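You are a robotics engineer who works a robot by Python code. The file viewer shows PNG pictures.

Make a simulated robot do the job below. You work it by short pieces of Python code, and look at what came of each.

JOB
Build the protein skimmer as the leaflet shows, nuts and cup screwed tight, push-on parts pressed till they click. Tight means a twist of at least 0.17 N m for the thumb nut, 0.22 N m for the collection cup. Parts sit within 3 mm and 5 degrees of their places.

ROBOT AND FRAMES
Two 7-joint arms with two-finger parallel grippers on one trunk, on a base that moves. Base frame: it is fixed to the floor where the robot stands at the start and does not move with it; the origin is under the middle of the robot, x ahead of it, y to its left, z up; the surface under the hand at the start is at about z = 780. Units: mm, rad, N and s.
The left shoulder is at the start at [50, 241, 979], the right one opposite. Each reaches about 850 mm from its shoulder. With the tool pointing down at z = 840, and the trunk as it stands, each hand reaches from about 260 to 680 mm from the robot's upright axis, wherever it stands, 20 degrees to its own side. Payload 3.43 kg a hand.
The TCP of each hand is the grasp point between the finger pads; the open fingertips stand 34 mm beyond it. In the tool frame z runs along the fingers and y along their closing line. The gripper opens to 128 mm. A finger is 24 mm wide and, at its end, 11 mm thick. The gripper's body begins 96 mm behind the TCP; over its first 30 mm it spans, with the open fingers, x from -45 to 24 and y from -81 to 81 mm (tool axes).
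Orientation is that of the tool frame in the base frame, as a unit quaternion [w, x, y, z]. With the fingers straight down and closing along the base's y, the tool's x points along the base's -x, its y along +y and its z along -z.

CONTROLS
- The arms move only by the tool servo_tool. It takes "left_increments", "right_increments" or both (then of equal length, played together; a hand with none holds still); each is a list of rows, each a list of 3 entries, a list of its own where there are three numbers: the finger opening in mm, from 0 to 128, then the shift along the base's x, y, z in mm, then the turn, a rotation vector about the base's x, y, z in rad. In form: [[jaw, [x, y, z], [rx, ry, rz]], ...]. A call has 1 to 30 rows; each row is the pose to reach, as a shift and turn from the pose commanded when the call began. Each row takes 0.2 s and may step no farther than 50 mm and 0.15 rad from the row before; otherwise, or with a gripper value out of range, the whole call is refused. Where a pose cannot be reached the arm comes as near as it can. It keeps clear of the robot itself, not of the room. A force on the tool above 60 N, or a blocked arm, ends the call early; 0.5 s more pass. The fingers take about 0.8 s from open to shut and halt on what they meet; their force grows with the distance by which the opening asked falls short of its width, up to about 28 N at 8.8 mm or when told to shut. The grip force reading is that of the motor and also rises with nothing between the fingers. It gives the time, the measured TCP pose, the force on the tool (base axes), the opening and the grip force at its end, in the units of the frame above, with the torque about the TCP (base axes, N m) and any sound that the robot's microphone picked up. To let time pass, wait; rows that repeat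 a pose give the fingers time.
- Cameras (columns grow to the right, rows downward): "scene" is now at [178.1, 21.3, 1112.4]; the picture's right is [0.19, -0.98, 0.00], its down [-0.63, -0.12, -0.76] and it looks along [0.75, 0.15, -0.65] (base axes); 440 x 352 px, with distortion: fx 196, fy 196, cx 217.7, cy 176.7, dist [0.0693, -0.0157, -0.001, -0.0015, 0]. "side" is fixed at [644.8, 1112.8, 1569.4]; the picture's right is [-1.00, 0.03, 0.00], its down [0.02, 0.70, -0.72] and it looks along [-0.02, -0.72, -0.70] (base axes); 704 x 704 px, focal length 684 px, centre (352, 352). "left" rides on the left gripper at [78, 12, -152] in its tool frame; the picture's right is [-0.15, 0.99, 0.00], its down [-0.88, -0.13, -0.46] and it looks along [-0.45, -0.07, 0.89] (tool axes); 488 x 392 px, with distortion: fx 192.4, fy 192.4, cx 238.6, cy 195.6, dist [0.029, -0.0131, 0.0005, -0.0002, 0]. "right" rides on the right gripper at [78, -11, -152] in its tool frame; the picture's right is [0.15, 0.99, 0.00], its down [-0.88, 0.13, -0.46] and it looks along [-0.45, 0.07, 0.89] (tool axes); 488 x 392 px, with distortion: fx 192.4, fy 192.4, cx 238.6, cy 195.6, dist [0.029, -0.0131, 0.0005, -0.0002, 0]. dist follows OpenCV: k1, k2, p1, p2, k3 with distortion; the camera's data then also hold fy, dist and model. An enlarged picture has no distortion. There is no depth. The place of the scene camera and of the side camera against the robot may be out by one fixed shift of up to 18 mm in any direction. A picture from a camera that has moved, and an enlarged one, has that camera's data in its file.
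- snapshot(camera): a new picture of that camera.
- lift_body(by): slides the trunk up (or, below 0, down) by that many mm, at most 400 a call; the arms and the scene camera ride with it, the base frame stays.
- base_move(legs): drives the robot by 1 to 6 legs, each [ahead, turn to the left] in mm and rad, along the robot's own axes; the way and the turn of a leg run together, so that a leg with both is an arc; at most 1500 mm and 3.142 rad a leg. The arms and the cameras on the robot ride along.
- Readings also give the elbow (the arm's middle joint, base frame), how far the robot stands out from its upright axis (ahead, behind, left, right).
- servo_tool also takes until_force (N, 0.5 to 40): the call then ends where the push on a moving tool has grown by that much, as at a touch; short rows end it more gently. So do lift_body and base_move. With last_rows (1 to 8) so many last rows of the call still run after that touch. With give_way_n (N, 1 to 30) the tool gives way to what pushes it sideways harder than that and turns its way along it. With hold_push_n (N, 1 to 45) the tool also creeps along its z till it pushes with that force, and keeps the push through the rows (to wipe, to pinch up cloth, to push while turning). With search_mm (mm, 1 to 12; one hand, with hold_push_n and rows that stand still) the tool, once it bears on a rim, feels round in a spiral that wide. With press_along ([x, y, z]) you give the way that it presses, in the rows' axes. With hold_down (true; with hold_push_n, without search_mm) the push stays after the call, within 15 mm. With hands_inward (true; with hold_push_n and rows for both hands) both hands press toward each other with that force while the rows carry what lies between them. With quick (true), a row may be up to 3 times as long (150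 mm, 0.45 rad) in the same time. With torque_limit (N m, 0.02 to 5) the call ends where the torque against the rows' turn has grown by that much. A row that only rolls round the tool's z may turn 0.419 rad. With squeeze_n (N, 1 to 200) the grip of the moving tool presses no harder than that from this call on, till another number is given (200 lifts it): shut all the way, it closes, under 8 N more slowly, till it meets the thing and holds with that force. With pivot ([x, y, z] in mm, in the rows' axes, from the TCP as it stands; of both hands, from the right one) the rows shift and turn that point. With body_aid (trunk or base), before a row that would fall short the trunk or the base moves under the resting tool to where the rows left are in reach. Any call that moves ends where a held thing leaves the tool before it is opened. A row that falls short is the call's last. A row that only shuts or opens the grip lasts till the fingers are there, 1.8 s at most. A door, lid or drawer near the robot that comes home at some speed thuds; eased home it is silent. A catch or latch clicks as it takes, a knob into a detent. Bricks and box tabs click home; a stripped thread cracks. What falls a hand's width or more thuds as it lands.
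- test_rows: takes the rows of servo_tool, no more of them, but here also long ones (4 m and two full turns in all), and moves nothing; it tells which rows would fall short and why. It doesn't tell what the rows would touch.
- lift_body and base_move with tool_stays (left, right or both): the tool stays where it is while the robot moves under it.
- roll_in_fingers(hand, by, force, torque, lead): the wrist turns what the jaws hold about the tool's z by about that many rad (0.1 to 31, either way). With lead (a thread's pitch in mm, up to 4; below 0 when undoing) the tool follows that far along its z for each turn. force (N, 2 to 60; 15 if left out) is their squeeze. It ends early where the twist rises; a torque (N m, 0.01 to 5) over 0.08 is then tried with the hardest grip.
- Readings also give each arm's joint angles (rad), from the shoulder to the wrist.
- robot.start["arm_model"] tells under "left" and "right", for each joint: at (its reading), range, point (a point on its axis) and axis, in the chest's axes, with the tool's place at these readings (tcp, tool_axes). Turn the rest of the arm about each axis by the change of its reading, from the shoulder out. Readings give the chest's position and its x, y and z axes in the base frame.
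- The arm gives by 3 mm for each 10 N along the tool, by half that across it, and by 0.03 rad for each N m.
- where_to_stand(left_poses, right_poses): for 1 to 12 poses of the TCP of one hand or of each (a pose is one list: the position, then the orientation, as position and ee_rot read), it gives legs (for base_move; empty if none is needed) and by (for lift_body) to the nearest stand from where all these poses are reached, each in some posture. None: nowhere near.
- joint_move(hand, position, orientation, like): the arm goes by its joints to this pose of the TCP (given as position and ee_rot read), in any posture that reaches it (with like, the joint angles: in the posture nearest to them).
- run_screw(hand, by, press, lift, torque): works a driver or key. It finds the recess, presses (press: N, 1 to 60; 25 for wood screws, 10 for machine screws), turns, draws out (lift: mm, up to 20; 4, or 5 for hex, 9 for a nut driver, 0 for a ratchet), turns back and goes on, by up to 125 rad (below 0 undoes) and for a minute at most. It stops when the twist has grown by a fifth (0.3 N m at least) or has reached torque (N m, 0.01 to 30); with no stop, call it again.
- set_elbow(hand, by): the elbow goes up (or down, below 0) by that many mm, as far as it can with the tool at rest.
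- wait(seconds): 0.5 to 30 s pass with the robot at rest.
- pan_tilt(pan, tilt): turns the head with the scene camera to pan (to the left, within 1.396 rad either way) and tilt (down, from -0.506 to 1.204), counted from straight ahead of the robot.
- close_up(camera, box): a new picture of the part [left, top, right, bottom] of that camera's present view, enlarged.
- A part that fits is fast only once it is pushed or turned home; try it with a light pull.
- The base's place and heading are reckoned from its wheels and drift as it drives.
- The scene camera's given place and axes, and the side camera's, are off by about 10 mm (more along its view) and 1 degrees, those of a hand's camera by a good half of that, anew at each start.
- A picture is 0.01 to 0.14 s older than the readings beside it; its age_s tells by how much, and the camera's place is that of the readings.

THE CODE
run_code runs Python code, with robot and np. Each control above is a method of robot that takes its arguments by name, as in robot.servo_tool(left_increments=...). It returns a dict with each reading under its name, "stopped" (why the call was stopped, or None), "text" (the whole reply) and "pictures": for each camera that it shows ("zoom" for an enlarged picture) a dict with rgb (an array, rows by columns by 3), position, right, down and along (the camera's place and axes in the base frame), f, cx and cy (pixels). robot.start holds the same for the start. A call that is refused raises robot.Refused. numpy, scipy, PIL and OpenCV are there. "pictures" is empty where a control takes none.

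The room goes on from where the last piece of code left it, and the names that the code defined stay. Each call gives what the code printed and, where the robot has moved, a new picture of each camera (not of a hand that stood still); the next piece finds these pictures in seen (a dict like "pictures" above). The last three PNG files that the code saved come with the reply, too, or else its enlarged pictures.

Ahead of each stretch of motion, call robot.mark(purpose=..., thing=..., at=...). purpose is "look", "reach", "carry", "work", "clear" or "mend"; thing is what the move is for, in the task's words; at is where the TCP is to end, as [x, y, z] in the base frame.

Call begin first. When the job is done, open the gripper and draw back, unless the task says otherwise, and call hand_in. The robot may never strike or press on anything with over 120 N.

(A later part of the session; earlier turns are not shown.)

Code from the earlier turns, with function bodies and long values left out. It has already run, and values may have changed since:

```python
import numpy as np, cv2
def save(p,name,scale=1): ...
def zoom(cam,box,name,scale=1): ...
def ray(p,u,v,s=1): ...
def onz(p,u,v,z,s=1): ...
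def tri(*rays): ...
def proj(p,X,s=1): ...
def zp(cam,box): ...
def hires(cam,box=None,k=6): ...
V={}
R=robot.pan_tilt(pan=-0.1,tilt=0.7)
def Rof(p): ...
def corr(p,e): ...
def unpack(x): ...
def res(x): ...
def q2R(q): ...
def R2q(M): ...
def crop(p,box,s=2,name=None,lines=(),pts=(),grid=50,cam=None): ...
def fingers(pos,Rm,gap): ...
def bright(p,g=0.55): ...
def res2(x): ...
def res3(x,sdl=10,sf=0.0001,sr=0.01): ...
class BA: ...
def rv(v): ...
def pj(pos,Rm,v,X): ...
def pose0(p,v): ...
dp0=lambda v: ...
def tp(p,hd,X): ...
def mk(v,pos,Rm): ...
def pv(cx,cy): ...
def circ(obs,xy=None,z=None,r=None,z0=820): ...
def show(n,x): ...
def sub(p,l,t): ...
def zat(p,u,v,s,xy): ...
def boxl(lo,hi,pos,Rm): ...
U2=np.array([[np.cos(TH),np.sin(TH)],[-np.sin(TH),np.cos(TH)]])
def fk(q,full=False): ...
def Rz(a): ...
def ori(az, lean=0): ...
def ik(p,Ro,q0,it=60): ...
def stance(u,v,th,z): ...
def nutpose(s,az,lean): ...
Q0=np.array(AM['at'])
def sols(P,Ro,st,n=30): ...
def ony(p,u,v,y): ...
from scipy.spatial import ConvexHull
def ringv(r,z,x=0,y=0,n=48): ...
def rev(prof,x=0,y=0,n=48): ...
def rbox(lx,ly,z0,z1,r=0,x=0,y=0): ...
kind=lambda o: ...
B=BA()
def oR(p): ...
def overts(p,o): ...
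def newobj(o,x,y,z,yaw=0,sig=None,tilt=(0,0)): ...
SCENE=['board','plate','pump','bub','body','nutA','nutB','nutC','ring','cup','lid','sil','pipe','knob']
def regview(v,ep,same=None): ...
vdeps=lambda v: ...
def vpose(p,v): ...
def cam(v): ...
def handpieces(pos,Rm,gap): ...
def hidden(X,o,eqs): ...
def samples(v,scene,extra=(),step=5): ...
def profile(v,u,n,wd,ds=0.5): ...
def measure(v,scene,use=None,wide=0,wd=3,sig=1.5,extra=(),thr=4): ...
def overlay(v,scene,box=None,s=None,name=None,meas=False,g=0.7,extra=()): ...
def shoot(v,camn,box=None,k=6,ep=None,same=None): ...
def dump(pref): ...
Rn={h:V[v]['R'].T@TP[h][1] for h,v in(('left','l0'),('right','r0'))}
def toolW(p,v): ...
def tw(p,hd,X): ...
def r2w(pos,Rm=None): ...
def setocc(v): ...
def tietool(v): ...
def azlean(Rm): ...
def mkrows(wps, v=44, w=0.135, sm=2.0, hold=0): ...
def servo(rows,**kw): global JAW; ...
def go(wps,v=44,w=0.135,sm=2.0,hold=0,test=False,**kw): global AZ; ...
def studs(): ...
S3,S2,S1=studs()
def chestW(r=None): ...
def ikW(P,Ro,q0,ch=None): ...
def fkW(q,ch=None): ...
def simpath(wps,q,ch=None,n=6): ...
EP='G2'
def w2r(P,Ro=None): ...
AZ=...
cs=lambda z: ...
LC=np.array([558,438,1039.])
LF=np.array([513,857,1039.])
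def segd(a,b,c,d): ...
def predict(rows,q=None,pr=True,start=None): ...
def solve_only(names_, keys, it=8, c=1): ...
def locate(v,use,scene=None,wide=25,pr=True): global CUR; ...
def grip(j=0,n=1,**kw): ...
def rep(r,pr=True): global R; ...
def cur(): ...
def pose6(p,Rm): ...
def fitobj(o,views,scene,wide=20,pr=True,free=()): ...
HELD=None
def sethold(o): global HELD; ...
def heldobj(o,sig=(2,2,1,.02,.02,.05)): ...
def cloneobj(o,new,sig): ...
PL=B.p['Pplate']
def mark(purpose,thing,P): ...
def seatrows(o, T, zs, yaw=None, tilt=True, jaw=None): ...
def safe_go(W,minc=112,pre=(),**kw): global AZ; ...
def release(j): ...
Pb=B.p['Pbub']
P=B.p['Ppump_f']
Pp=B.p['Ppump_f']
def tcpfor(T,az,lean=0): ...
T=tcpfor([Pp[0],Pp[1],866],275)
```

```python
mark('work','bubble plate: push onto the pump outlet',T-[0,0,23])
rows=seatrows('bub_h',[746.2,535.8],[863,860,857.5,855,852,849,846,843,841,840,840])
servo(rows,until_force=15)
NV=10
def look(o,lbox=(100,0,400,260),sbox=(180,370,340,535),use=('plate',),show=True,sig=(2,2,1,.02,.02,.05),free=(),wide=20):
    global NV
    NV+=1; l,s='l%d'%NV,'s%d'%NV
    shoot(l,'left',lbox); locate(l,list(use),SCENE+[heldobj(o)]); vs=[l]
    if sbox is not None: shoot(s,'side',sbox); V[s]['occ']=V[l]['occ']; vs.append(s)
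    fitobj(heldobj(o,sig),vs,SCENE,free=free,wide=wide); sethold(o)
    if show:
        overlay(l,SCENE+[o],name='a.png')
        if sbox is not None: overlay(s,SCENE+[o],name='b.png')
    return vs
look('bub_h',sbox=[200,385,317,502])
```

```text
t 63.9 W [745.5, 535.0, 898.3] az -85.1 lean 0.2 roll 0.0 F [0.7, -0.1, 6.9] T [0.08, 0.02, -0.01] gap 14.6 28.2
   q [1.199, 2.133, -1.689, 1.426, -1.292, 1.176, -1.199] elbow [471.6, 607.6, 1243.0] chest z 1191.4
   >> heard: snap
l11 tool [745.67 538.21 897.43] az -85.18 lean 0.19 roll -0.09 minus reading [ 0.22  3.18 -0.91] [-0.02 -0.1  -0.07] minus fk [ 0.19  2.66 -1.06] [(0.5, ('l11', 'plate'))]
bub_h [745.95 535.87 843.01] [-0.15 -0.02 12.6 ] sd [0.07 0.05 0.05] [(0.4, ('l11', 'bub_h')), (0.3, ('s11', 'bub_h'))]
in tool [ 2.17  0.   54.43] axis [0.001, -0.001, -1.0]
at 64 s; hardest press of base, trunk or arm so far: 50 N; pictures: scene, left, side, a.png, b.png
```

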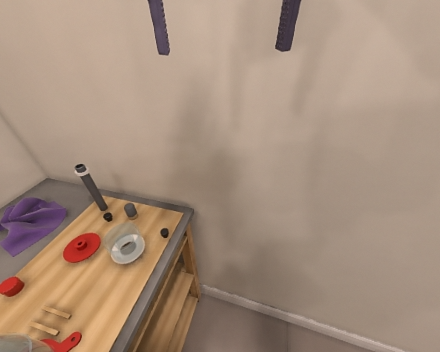

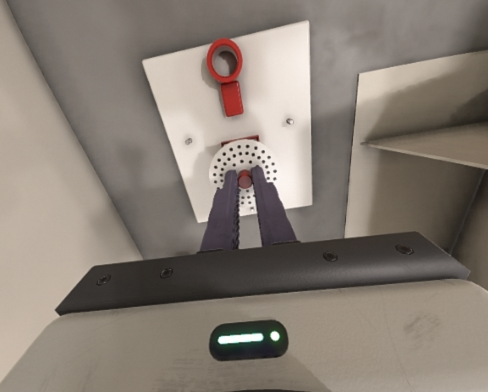

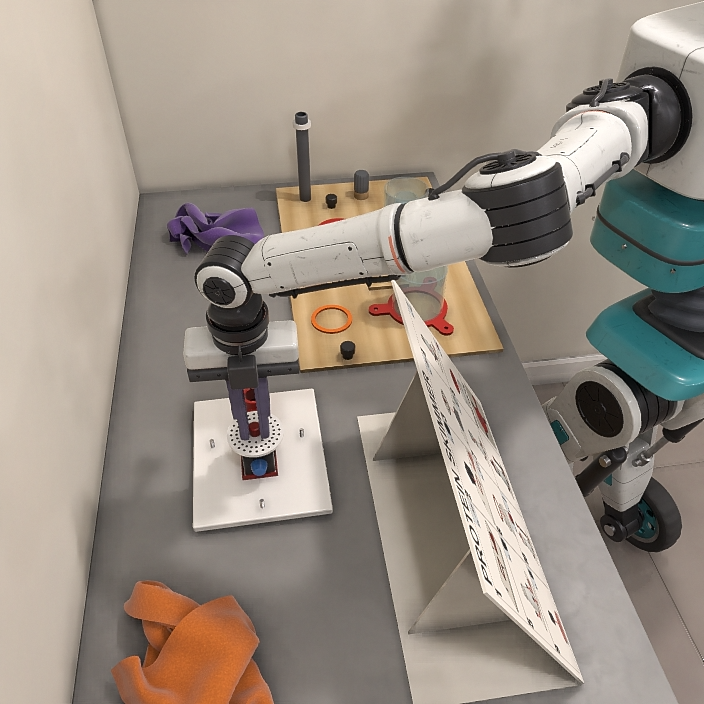

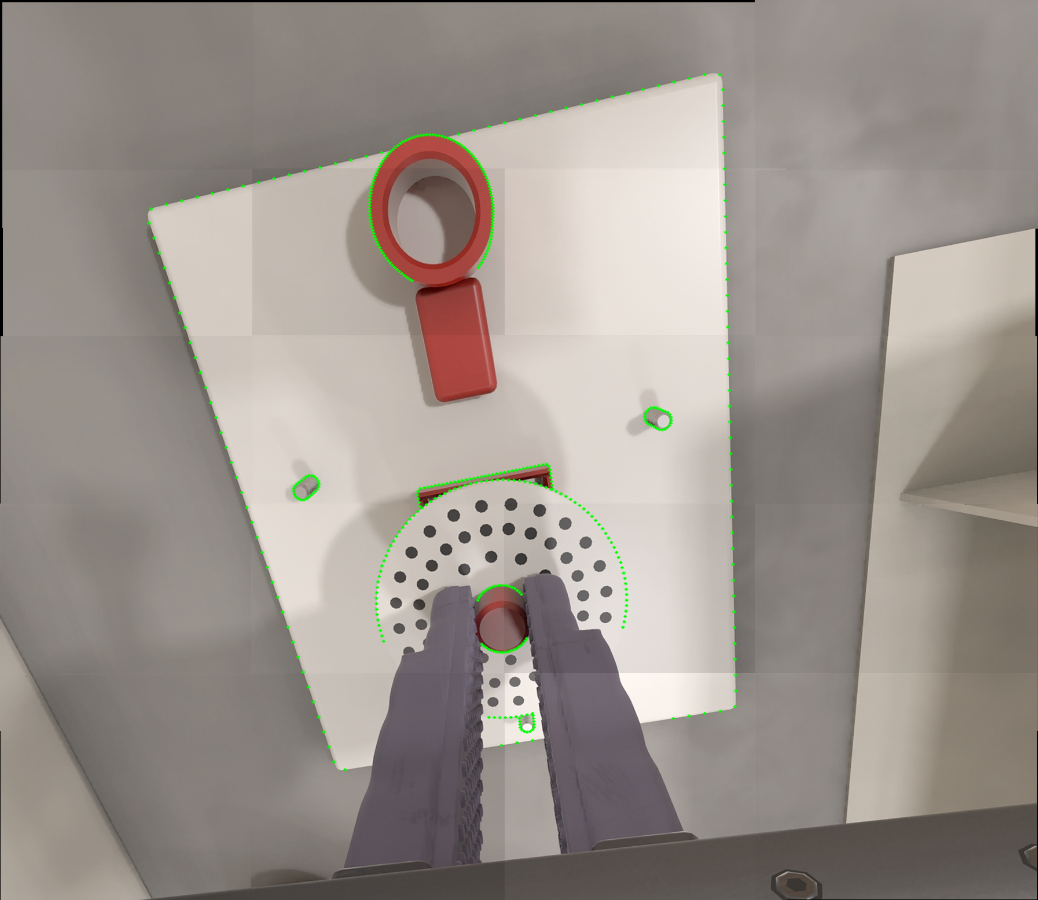

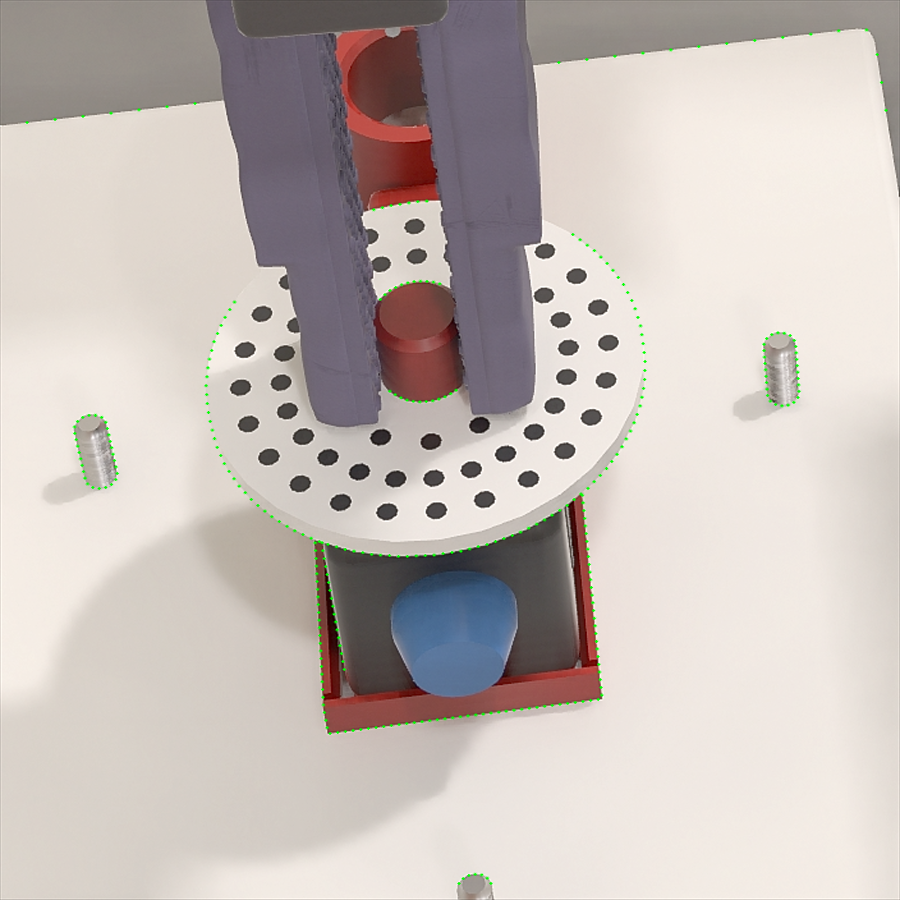

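```python
mark('clear','bubble plate',[746,538,950])
servo([[0,[0.5,-0.4,2.5],[0,0,0]],[34,[0.5,-0.4,2.5],[0,0,0]]])
SCENE.append(cloneobj('bub_h','bub_f',[2,2,.1,1e-3,1e-3,1e-4]))
Pb=B.p['Pbody']; azb=np.degrees(Pb[5])+300; mark('reach','body',[Pb[0],Pb[1],1003])
safe_go([([746,532,950],None,0,50,.7),([670,310,1045],290,0,84),([Pb[0]+8,Pb[1]+4,1055],azb,0,84),([Pb[0],Pb[1],1036],None,None,84,.5)],hold=1)
def lookfree(use=None,lbox=(60,0,440,260),show=True):
    global NV
    NV+=1; l='l%d'%NV; shoot(l,'left',lbox); locate(l,use or SCENE)
    if show: overlay(l,SCENE,name='a.png')
    return l
def lookside(objs,sbox=(180,370,340,535),name='b.png',extra=()):
    global NV
    NV+=1; s='s%d'%NV; shoot(s,'side',sbox); setocc(s)
    for o in objs: fitobj(o,[s]+list(extra),SCENE,wide=12)
    overlay(s,SCENE,name=name); return s
lookfree(); lookside(['bub_f','pump_f'])
```

```text
t 64.7 W [745.2, 535.6, 897.4] az -85.1 lean 0.2 roll 0.0 F [0.0, -0.1, -0.1] T [0.05, 0.02, -0.01] gap 33.5 0.1
   q [1.196, 2.136, -1.689, 1.435, -1.293, 1.173, -1.196] elbow [469.4, 608.4, 1246.0] chest z 1190.6
16 rows; leaflet distance 160 ik 0.2 pred q [ 0.84  1.58 -0.49  2.44 -1.29  1.79  1.  ] every row is in reach
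t 68.0 W [490.8, 203.1, 1036.6] az -54.5 lean 0.1 roll -0.1 F [0.3, 0.4, 0.1] T [-0.01, 0.0, 0.01] gap 83.8 0.0
   q [0.841, 1.599, -0.489, 2.443, -1.288, 1.778, 0.997] elbow [580.1, 493.0, 1204.5] chest z 1189.5
l12 tool [ 489.21  205.1  1035.03] az -54.49 lean 0.29 roll -0.05 minus reading [-1.57  1.98 -1.61] [-0.15 -0.11  0.02] minus fk [-0.52  2.02  0.45] [(0.9, ('l12', 'knob')), (0.7, ('l12', 'pump_f')), (0.6, ('l12', 'cup')), (0.6, ('l12', 'nutC'))]
bub_f [746.01 535.8  842.99] [-0.14 -0.02 12.6 ] sd [0.04 0.09 0.1 ] [(0.3, ('s13', 'bub_f'))]
pump_f [746.12 535.87 795.09] [ 0.   -0.   95.86] sd [1.03 2.93 0.05] [(0.2, ('s13', 'pump_f'))]
at 68 s; hardest press of base, trunk or arm so far: 50 N; pictures: scene, left, side, a.png, b.png
```

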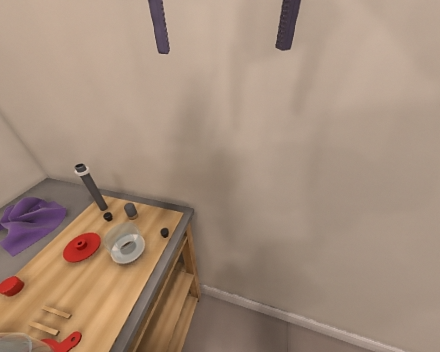

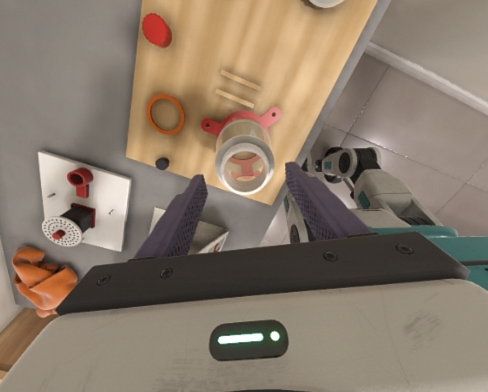

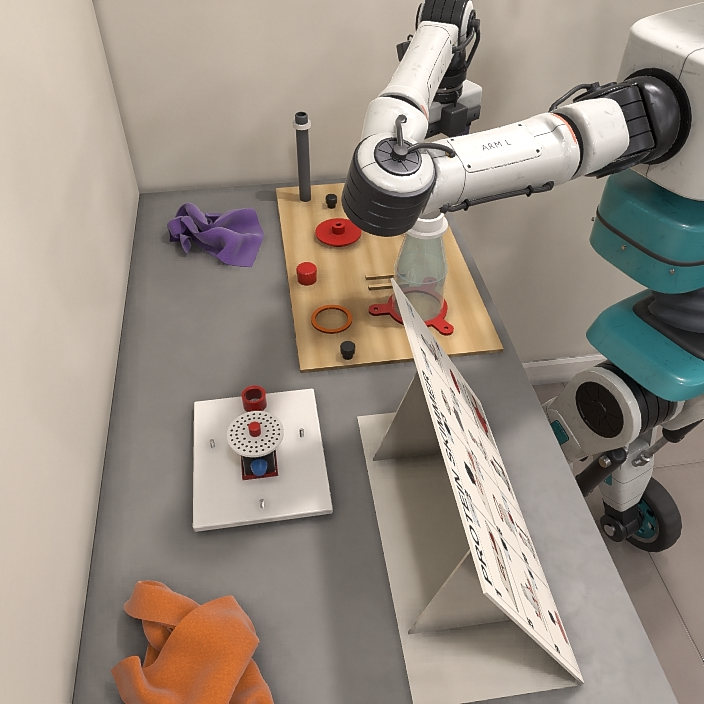

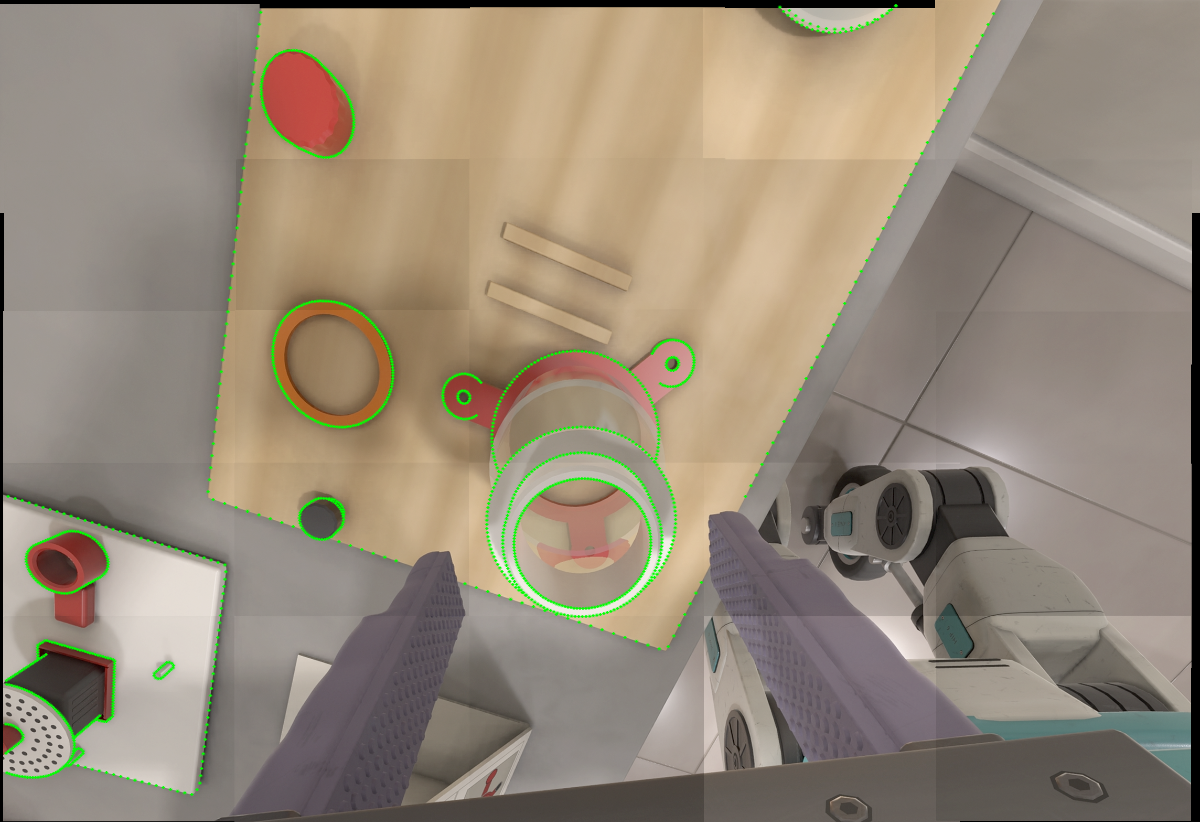

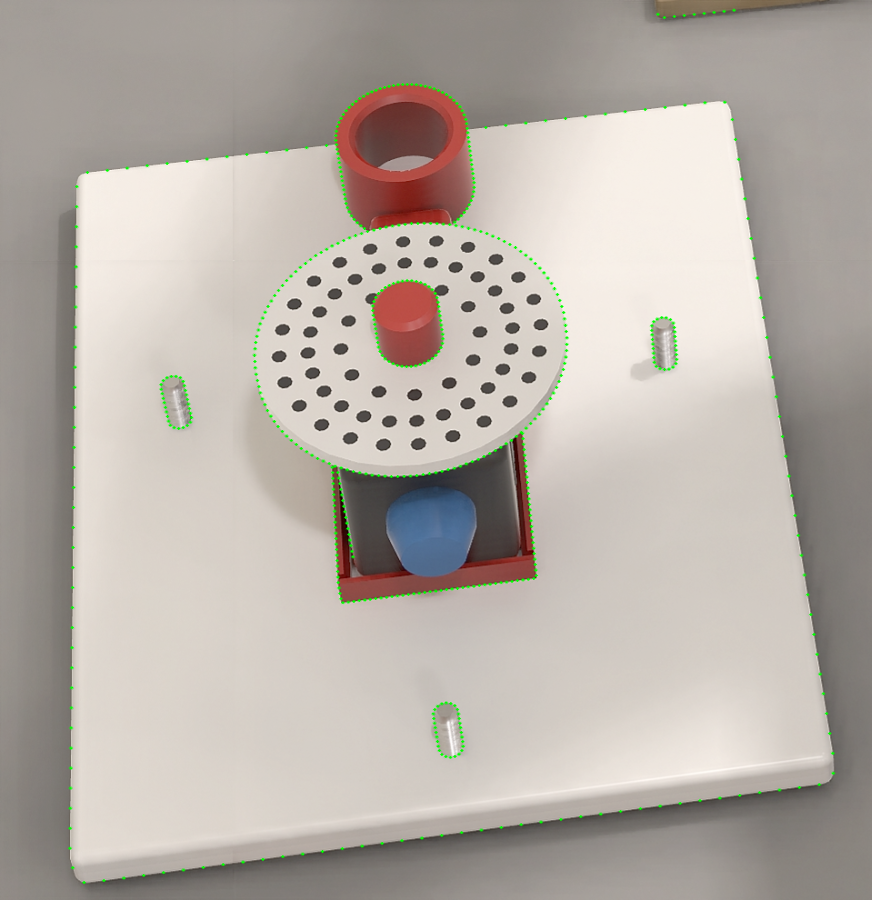

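```python
go([([Pb[0],Pb[1],1024],azb,0,78),([Pb[0],Pb[1],1003.3],None,None,72)],v=15)
grip(0,2)
SCENE.remove('body')
l=lookfree(show=False)
fitobj(cloneobj('body','body_g',[3,3,.3,.02,.02,.05]),[l],SCENE); sethold('body_g'); overlay(l,SCENE+['body_g'],'body_g',name='a.png')
```

```text
t 69.3 W [492.5, 198.4, 1005.0] az -54.0 lean 0.1 roll 0.1 F [0.3, 0.4, 1.0] T [0.01, -0.04, 0.0] gap 72.7 0.1
   q [0.771, 1.627, -0.564, 2.456, -1.384, 1.669, 0.981] elbow [577.0, 496.1, 1206.6] chest z 1189.5
t 70.5 W [492.4, 198.2, 1005.1] az -54.0 lean -0.2 roll -0.2 F [0.6, -0.7, 0.8] T [0.0, 0.05, 0.03] gap 55.6 28.2
   q [0.771, 1.613, -0.56, 2.452, -1.384, 1.686, 0.986] elbow [577.6, 494.6, 1203.6] chest z 1189.5
   >> left_mean force: [0.07, -0.24, 0.5]
l14 tool [ 491.81  201.25 1004.79] az -53.95 lean -0.18 roll -0.15 minus reading [-0.59  3.06 -0.35] [-0.02 -0.01  0.04] minus fk [-0.12  1.5   0.48] [(1.0, ('l14', 'pump_f')), (0.9, ('l14', 'knob')), (0.6, ('l14', 'ring')), (0.5, ('l14', 'bub_f'))]
body_g [490.92 202.75 788.67] [0.05 0.01 5.78] sd [0.04 0.04 0.07] [(0.4, ('l14', 'body_g'))]
in tool [ -1.05   0.42 216.12] axis [-0.002, -0.002, -1.0]
at 71 s; hardest press of base, trunk or arm so far: 50 N; pictures: scene, left, side, a.png
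```

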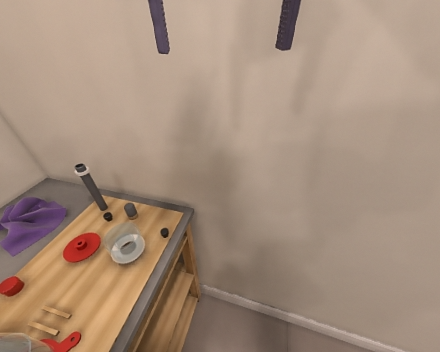

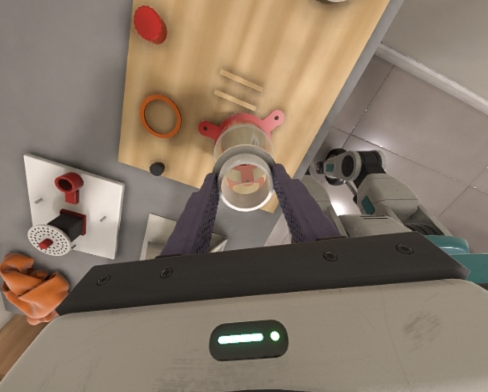

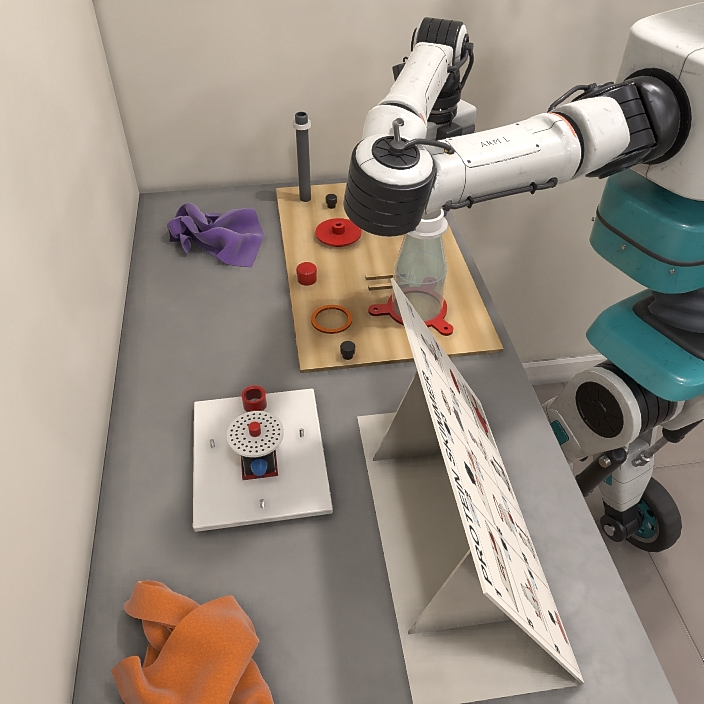

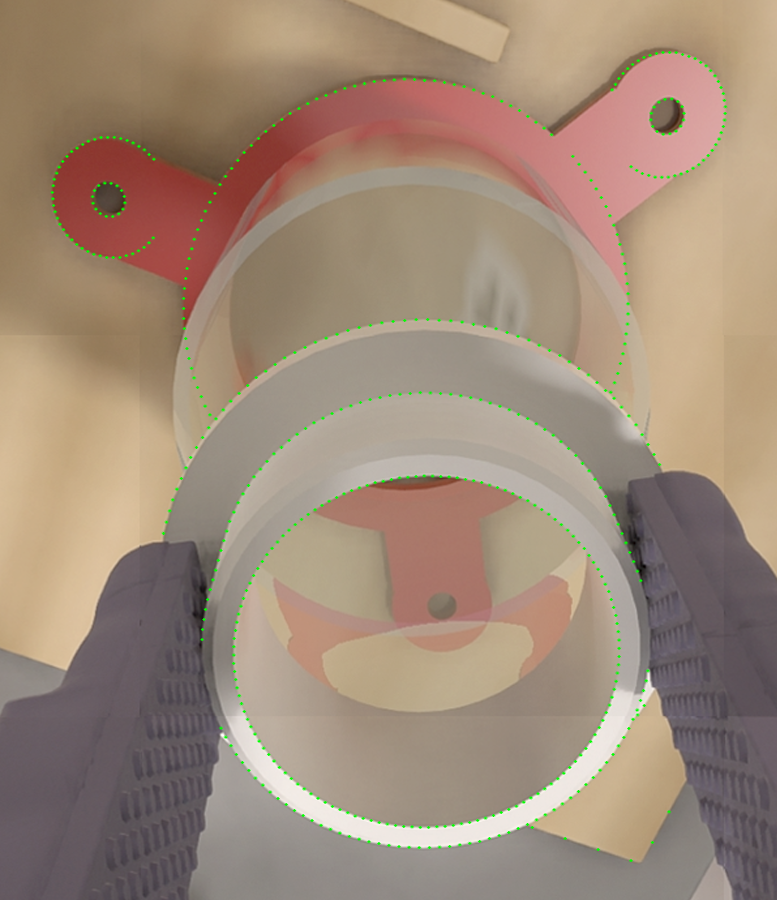

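```python
yawB=PL[5]-np.radians(120); azT=AZ+np.degrees(yawB-B.p['Pbody_g'][5])+0.3
T=tcpfor([PL[0],PL[1],872],azT); print(T,azT); mark('carry','body',T-[0,0,77])
safe_go([([494,202,1052],None,0,0,.6),([660,255,1085],292,0,0),([742,410,1110],azT,0,0),([T[0],T[1],1110],None,None,0,.8),([T[0],T[1],1108],None,None,0,.06),(T,None,None,0,.4)],v=34,hold=1)
look('body_h',sbox=[170,330,350,535])
```

```text
[ 747.22  534.35 1088.12] 277.51354690276264
23 rows; leaflet distance 160 ik 0.3 pred q [ 1.13  2.2  -1.09  1.34 -1.35  1.74 -1.15] every row is in reach
t 75.2 W [747.4, 532.2, 1087.6] az -82.7 lean 0.1 roll 0.2 F [0.1, -0.1, -2.7] T [0.0, 0.03, -0.01] gap 55.6 28.0
   q [1.058, 2.213, -1.094, 1.339, -1.288, 1.689, -1.168] elbow [454.0, 604.5, 1282.6] chest z 1189.9
l15 tool [ 747.98  534.82 1087.39] az -82.74 lean 0.14 roll 0.12 minus reading [ 0.58  2.63 -0.25] [-0.06 -0.13  0.  ] minus fk [-0.6   3.31  0.38] [(0.2, ('l15', 'plate'))]
body_h [747.29 535.13 871.49] [ -0.31   0.16 -22.99] sd [0.02 0.03 0.03] [(0.7, ('s15', 'body_h')), (0.5, ('l15', 'body_h'))]
in tool [ -0.93   0.19 215.9 ] axis [-0.003, -0.001, -1.0]
at 75 s; hardest press of base, trunk or arm so far: 50 N; pictures: scene, left, side, a.png, b.png
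```

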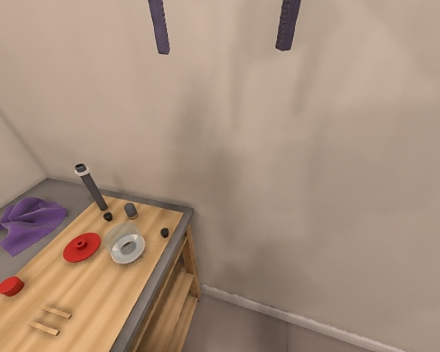

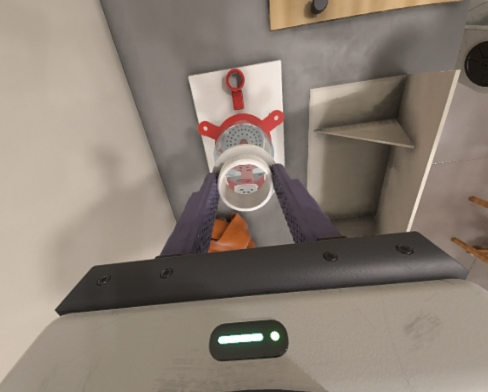

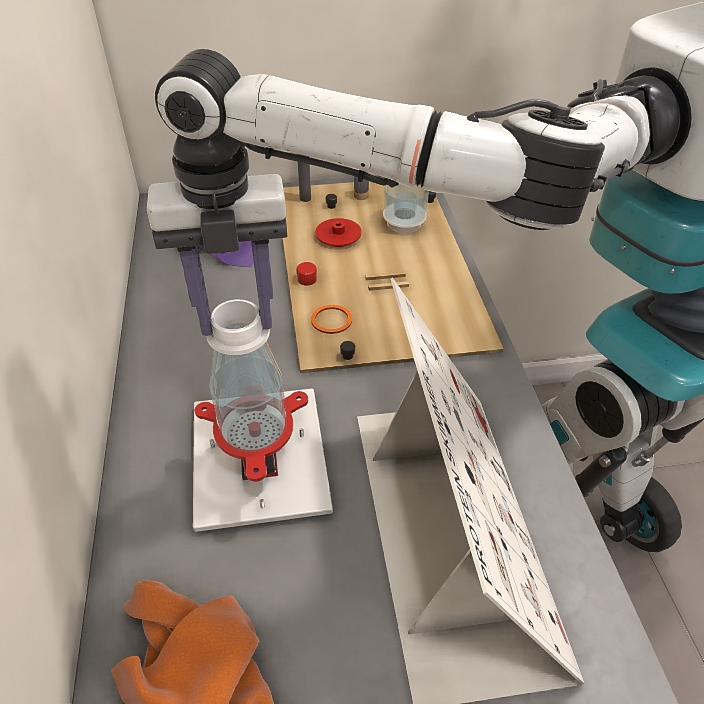

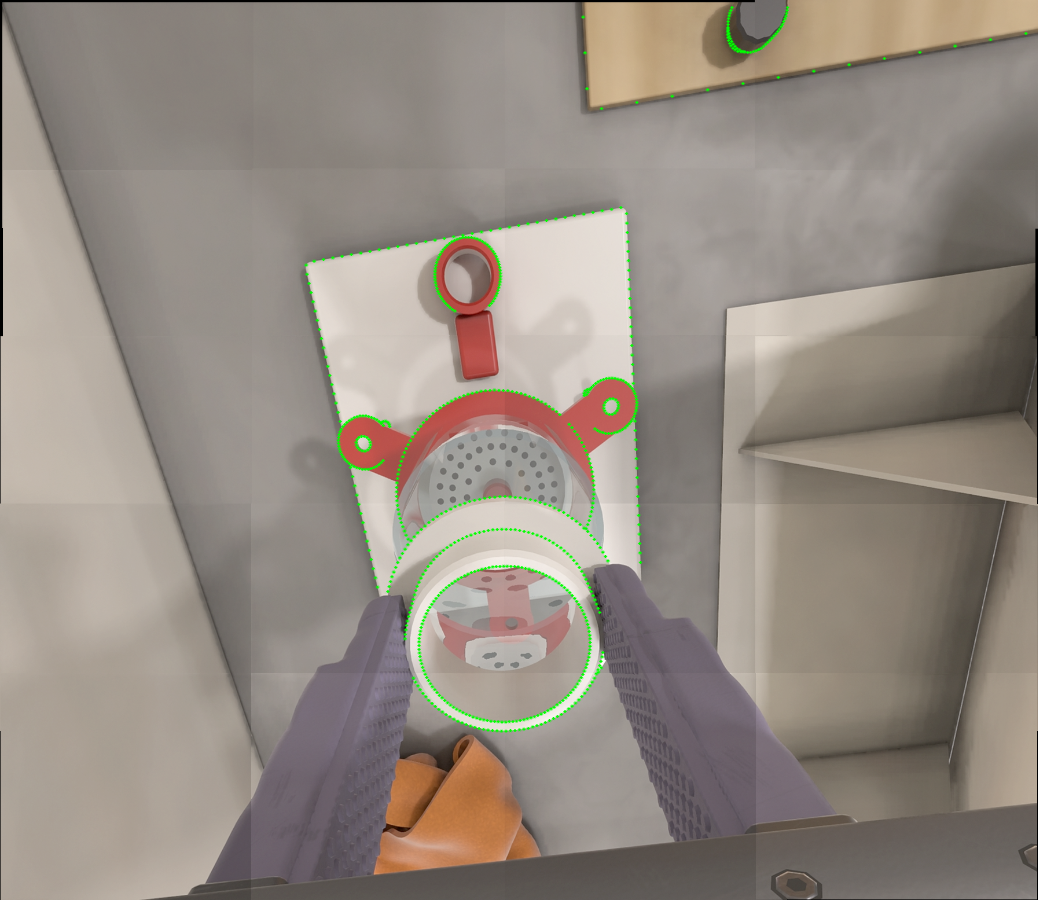

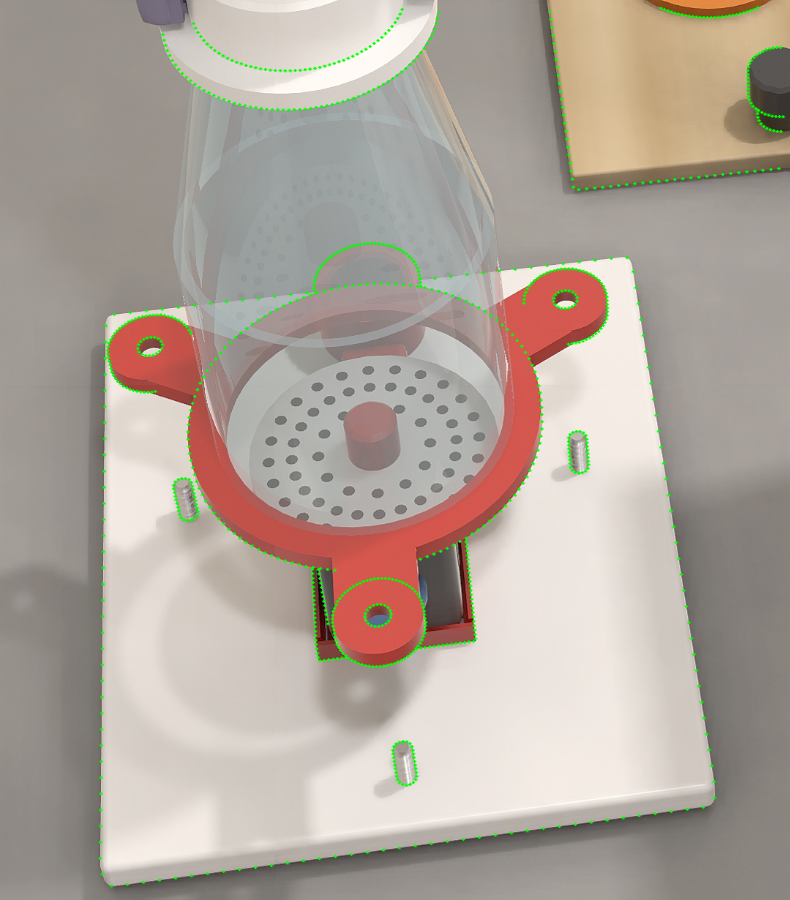

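```python
rows=seatrows('body_h',PL,[868,863,858,853,848,843,838,833,828,823,818,814.5,812,810,808,805,802,799,796.5,794.5,793.5],yawB)
servo(rows,until_force=6)
look('body_h',sbox=[170,370,350,535])
```

```text
t 79.7 W [748.1, 532.7, 1011.4] az -82.3 lean -0.2 roll -0.0 F [-0.4, -0.3, 1.5] T [0.01, -0.06, -0.01] gap 55.6 28.1
   q [1.152, 2.21, -1.339, 1.431, -1.314, 1.501, -1.131] elbow [451.0, 612.7, 1262.9] chest z 1189.5
l16 tool [ 746.46  534.81 1011.12] az -82.26 lean -0.09 roll -0.07 minus reading [-1.65  2.13 -0.32] [-0.07 -0.07 -0.  ] minus fk [0.46 2.34 0.5 ] [(0.4, ('l16', 'plate'))]
body_h [746.21 536.12 795.05] [ -0.06   0.04 -22.51] sd [0.02 0.03 0.02] [(0.6, ('s16', 'body_h')), (0.4, ('l16', 'body_h'))]
in tool [ -1.     0.33 216.07] axis [-0.002, -0.002, -1.0]
at 80 s; hardest press of base, trunk or arm so far: 50 N; pictures: scene, left, side, a.png, b.png
```

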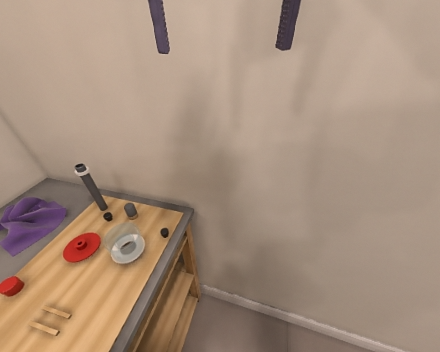

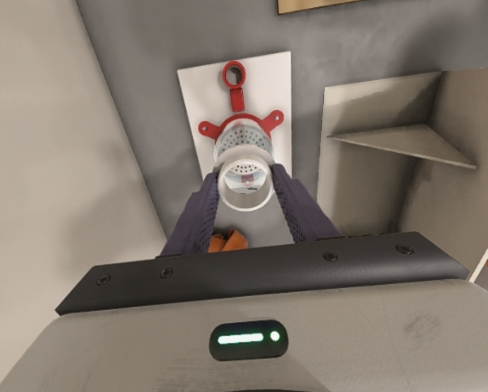

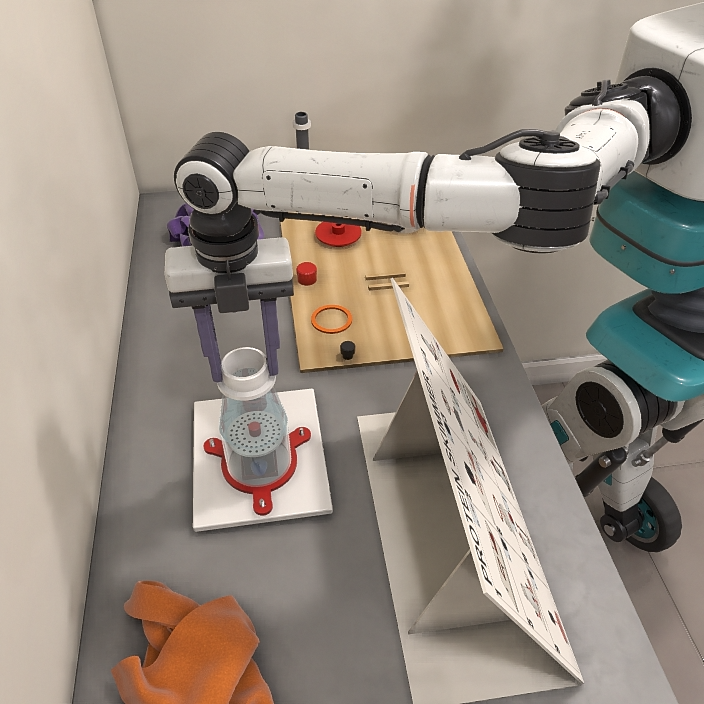

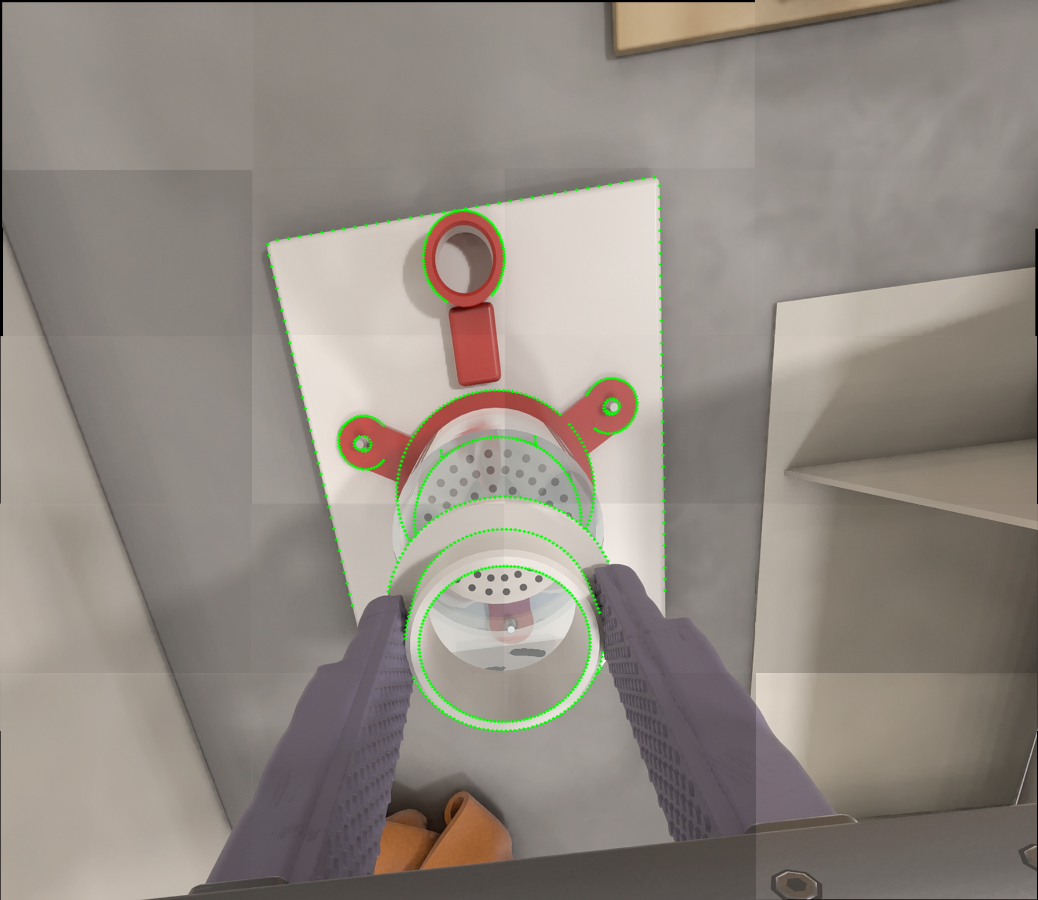

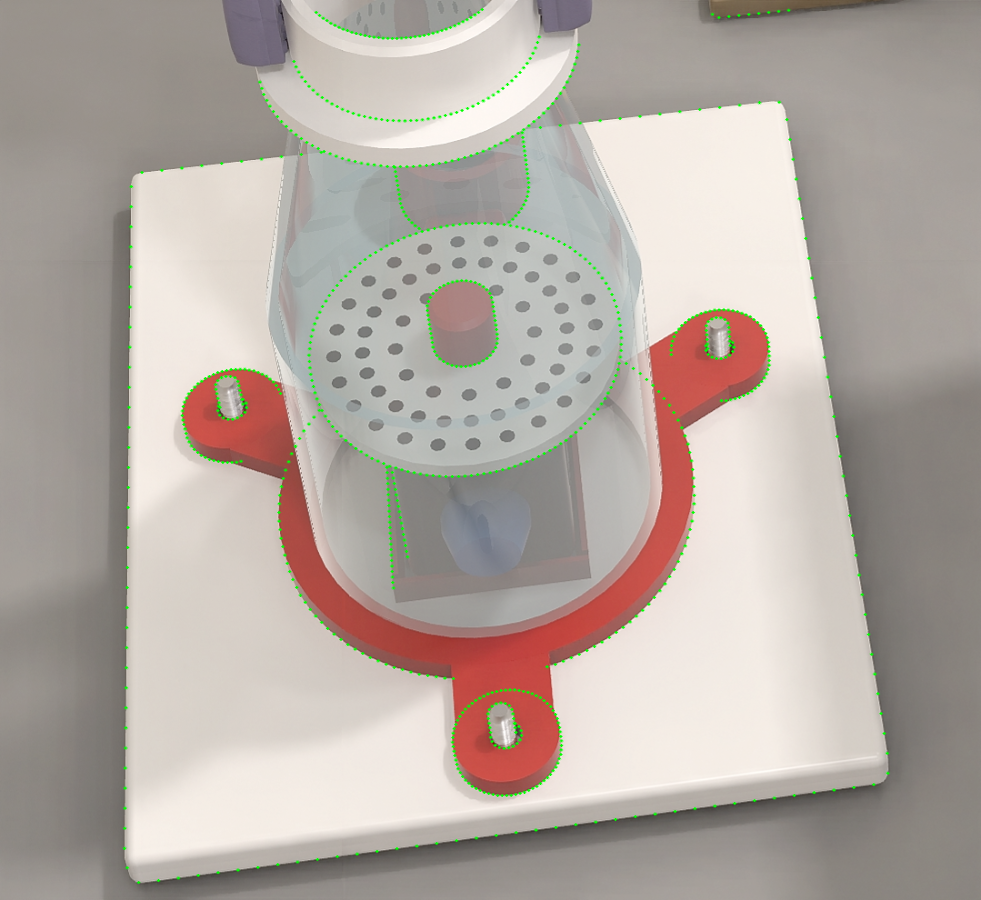

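```python
SCENE.append(cloneobj('body_h','body_f',[1,1,.1,1e-3,1e-3,.02]))
def surf(Vx,step=6):
    h=ConvexHull(Vx); out=[]
    for s in h.simplices:
        a,b,c=Vx[s]; n=int(max(np.linalg.norm(a-b),np.linalg.norm(b-c),np.linalg.norm(a-c))/step)+1
        out+=[a+(b-a)*i/n+(c-a)*j/n for i in range(n+1) for j in range(n+1-i)]
    out=np.array(out); return out[np.unique((out/3).round(),axis=0,return_index=True)[1]]
camR=Rn['left'].T
HP={'palm':surf(rbox(50,126,-140,-96)),'box':surf(rbox(22,42,-142,-102,x=-34)),'cam':surf(rbox(34,34,-36,3)@camR.T+[78,9,-153]),'brk':surf(rbox(50,16,-176,-160,x=55,y=9)),'wrist':surf(rev([(38,-200),(38,-140)],n=12)),'wj':surf(rev([(58,-270),(58,-202)],n=12))}
FP=np.vstack([surf(rbox(24,11,0,34,y=5.5),4),surf(rbox(25,17,-96,0,y=8.5))])
def obstacles(skip=()):
    L=[('leaflet',np.array([[558,438,1039],[513,857,1039],[416,426,781],[371,843,781],[426,427,781],[381,844,781.]])),('strut',np.array([[595,493,781],[430,473,781],[520,484,965],[594,499,781],[429,479,781],[519,490,965.]]))]
    for o in SCENE:
        if o in skip: continue
        L+=[(o,X) for t,X in overts(B.p,o) if t!='e']
        if kind(o)=='body': L.append((o,rev([(45,0),(45,92),(28,173)])+B.p['P'+o][:3]))
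    L.append(('wall',np.c_[(rbox(2000,100,0,2000,x=500,y=-381)[:,:2])@U2,rbox(1,1,0,2000)[:,2]]))
    return [(o,np.unique(ConvexHull(X).equations.round(5),axis=0),X.min(0),X.max(0)) for o,X in L]
def clear(P,Ro,gap,OB):
    parts=dict(HP,f1=FP+[0,gap/2,0],f2=(FP+[0,gap/2,0])*[1,-1,1]); best={}
    for n,X in parts.items():
        X=X@Ro.T+P
        for o,eq,lo,hi in OB:
            Y=X[((X>lo-40)&(X<hi+40)).all(1)]
            if len(Y):
                d=(Y@eq[:,:3].T+eq[:,3]).max(1).min(); k=(n[:1] if n[0]=='f' else n,o); best[k]=min(best.get(k,99),round(float(d),1))
    return sorted(best.items(),key=lambda t:t[1])
NG=np.array([-3,0,25.]); LN=-10
def nutTCP(base,az,ln=None):
    Ro=ori(az,LN if ln is None else ln); return np.array(base,float)+[0,0,17.8]-Ro@NG,Ro
OB=obstacles(); ZN=PL[2]+6.4
for nm,S,a0 in(('s2',S2,217.3),('s1',S1,-22.7),('s3',S3,97.3)):
    for psi in(-55,-45,-35,0,35,45,55):
        P,Ro=nutTCP([S[0],S[1],ZN],a0+psi); print(nm,psi,'reach %.0f'%np.linalg.norm(P-Ro@[0,0,236]-fkW(Q0)[2][1]),clear(P,Ro,31.5,OB)[:4])
for nm,azs in(('nutB',(150,170,185)),('nutA',(30,)),('nutC',(-70,-40))):
    for az in azs:
        P,Ro=nutTCP(B.p['P'+nm][:3],az); print(nm,az,'reach %.0f'%np.linalg.norm(P-Ro@[0,0,236]-fkW(Q0)[2][1]),clear(P,Ro,44,obstacles([nm]))[:4])
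```

```text
s2 -55 reach 394 [(('f', 'body_f'), 1.7), (('palm', 'body_f'), 7.7), (('f', 'bub_f'), 9.1), (('box', 'body_f'), 11.1)]
s2 -45 reach 389 [(('f', 'body_f'), 4.2), (('wj', 'leaflet'), 7.5), (('cam', 'leaflet'), 9.5), (('box', 'body_f'), 10.9)]
s2 -35 reach 385 [(('wj', 'leaflet'), 5.0), (('cam', 'leaflet'), 6.5), (('f', 'body_f'), 6.7), (('box', 'body_f'), 11.5)]
s2 0 reach 385 [(('f', 'body_f'), 6.7), (('f', 'plate'), 12.6), (('wj', 'leaflet'), 13.5), (('cam', 'leaflet'), 14.7)]
s2 35 reach 402 [(('f', 'body_f'), 6.7), (('f', 'plate'), 11.3), (('box', 'body_f'), 11.8), (('f', 'bub_f'), 18.7)]
s2 45 reach 409 [(('f', 'body_f'), 4.5), (('box', 'body_f'), 11.1), (('f', 'plate'), 11.1), (('f', 'bub_f'), 13.4)]
s2 55 reach 417 [(('f', 'body_f'), 2.0), (('palm', 'body_f'), 9.1), (('f', 'bub_f'), 9.5), (('box', 'body_f'), 11.1)]
s1 -55 reach 549 [(('f', 'body_f'), 2.6), (('palm', 'body_f'), 9.3), (('f', 'bub_f'), 10.4), (('box', 'body_f'), 11.1)]
s1 -45 reach 557 [(('f', 'body_f'), 5.1), (('box', 'body_f'), 11.0), (('f', 'plate'), 11.1), (('f', 'bub_f'), 14.2)]
s1 -35 reach 565 [(('f', 'body_f'), 6.8), (('f', 'plate'), 11.3), (('box', 'body_f'), 12.1), (('f', 'bub_f'), 19.3)]
s1 0 reach 588 [(('f', 'body_f'), 6.8), (('f', 'plate'), 12.6), (('box', 'body_f'), 19.5), (('f', 'bub_f'), 30.9)]
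s1 35 reach 598 [(('f', 'body_f'), 6.8), (('box', 'body_f'), 12.0), (('f', 'plate'), 12.6), (('f', 'bub_f'), 19.2)]
s1 45 reach 598 [(('f', 'body_f'), 4.9), (('box', 'body_f'), 11.0), (('f', 'plate'), 12.6), (('f', 'bub_f'), 14.0)]
s1 55 reach 597 [(('f', 'body_f'), 2.4), (('palm', 'body_f'), 8.3), (('f', 'bub_f'), 10.3), (('box', 'body_f'), 11.2)]
s3 -55 reach 570 [(('f', 'body_f'), 1.0), (('palm', 'body_f'), 8.2), (('f', 'pump_f'), 8.5), (('f', 'bub_f'), 9.3)]
s3 -45 reach 568 [(('f', 'body_f'), 3.5), (('box', 'body_f'), 9.7), (('f', 'pump_f'), 11.3), (('f', 'plate'), 12.7)]
s3 -35 reach 564 [(('f', 'body_f'), 6.6), (('box', 'body_f'), 10.9), (('f', 'plate'), 12.7), (('f', 'pump_f'), 14.1)]
s3 0 reach 544 [(('f', 'body_f'), 6.6), (('f', 'plate'), 12.7), (('box', 'body_f'), 17.7), (('f', 'pump_f'), 26.4)]
s3 35 reach 517 [(('f', 'body_f'), 6.8), (('box', 'body_f'), 11.0), (('f', 'plate'), 12.7), (('f', 'pump_f'), 13.3)]
s3 45 reach 509 [(('f', 'body_f'), 3.3), (('box', 'body_f'), 9.9), (('f', 'pump_f'), 10.4), (('f', 'bub_f'), 12.5)]
s3 55 reach 501 [(('f', 'body_f'), 0.8), (('palm', 'body_f'), 7.5), (('f', 'pump_f'), 8.5), (('f', 'bub_f'), 8.8)]
nutB 150 reach 552 [(('f', 'board'), 6.4), (('f', 'sil'), 14.8), (('f', 'lid'), 24.7), (('box', 'pipe'), 25.8)]
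nutB 170 reach 562 [(('f', 'board'), 6.4), (('f', 'sil'), 20.1), (('box', 'pipe'), 22.6), (('f', 'lid'), 25.3)]
nutB 185 reach 572 [(('f', 'board'), 6.4), (('box', 'pipe'), 18.1), (('f', 'sil'), 28.3), (('f', 'lid'), 28.4)]
nutA 30 reach 511 [(('f', 'board'), 6.4), (('f', 'cup'), 21.6), (('palm', 'wall'), 75.2), (('wj', 'wall'), 91.3)]
nutC -70 reach 361 [(('f', 'board'), 6.4), (('f', 'ring'), 39.8)]
nutC -40 reach 378 [(('f', 'board'), 6.4), (('f', 'ring'), 27.4)]
at 80 s; hardest press of base, trunk or arm so far: 50 N; pictures: none, as the robot has not moved
```

```python
shoot('lx','left',[300,0,488,270],k=3,same='l16'); shoot('sx','side',[350,260,520,620],k=3)
LL=[np.array([LC,LF]),np.array([LC,[426,427,781]]),np.array([[595,493,781],[520,484,965]])]
crop(V['lx'],[0,0,*V['lx']['rgb'].shape[1::-1]],1,'a.png',LL,cam=cam('lx'));crop(V['sx'],[0,0,*V['sx']['rgb'].shape[1::-1]],1,'b.png',LL,cam=cam('sx'))
```

```text
at 80 s; hardest press of base, trunk or arm so far: 50 N; pictures: a.png, b.png
```

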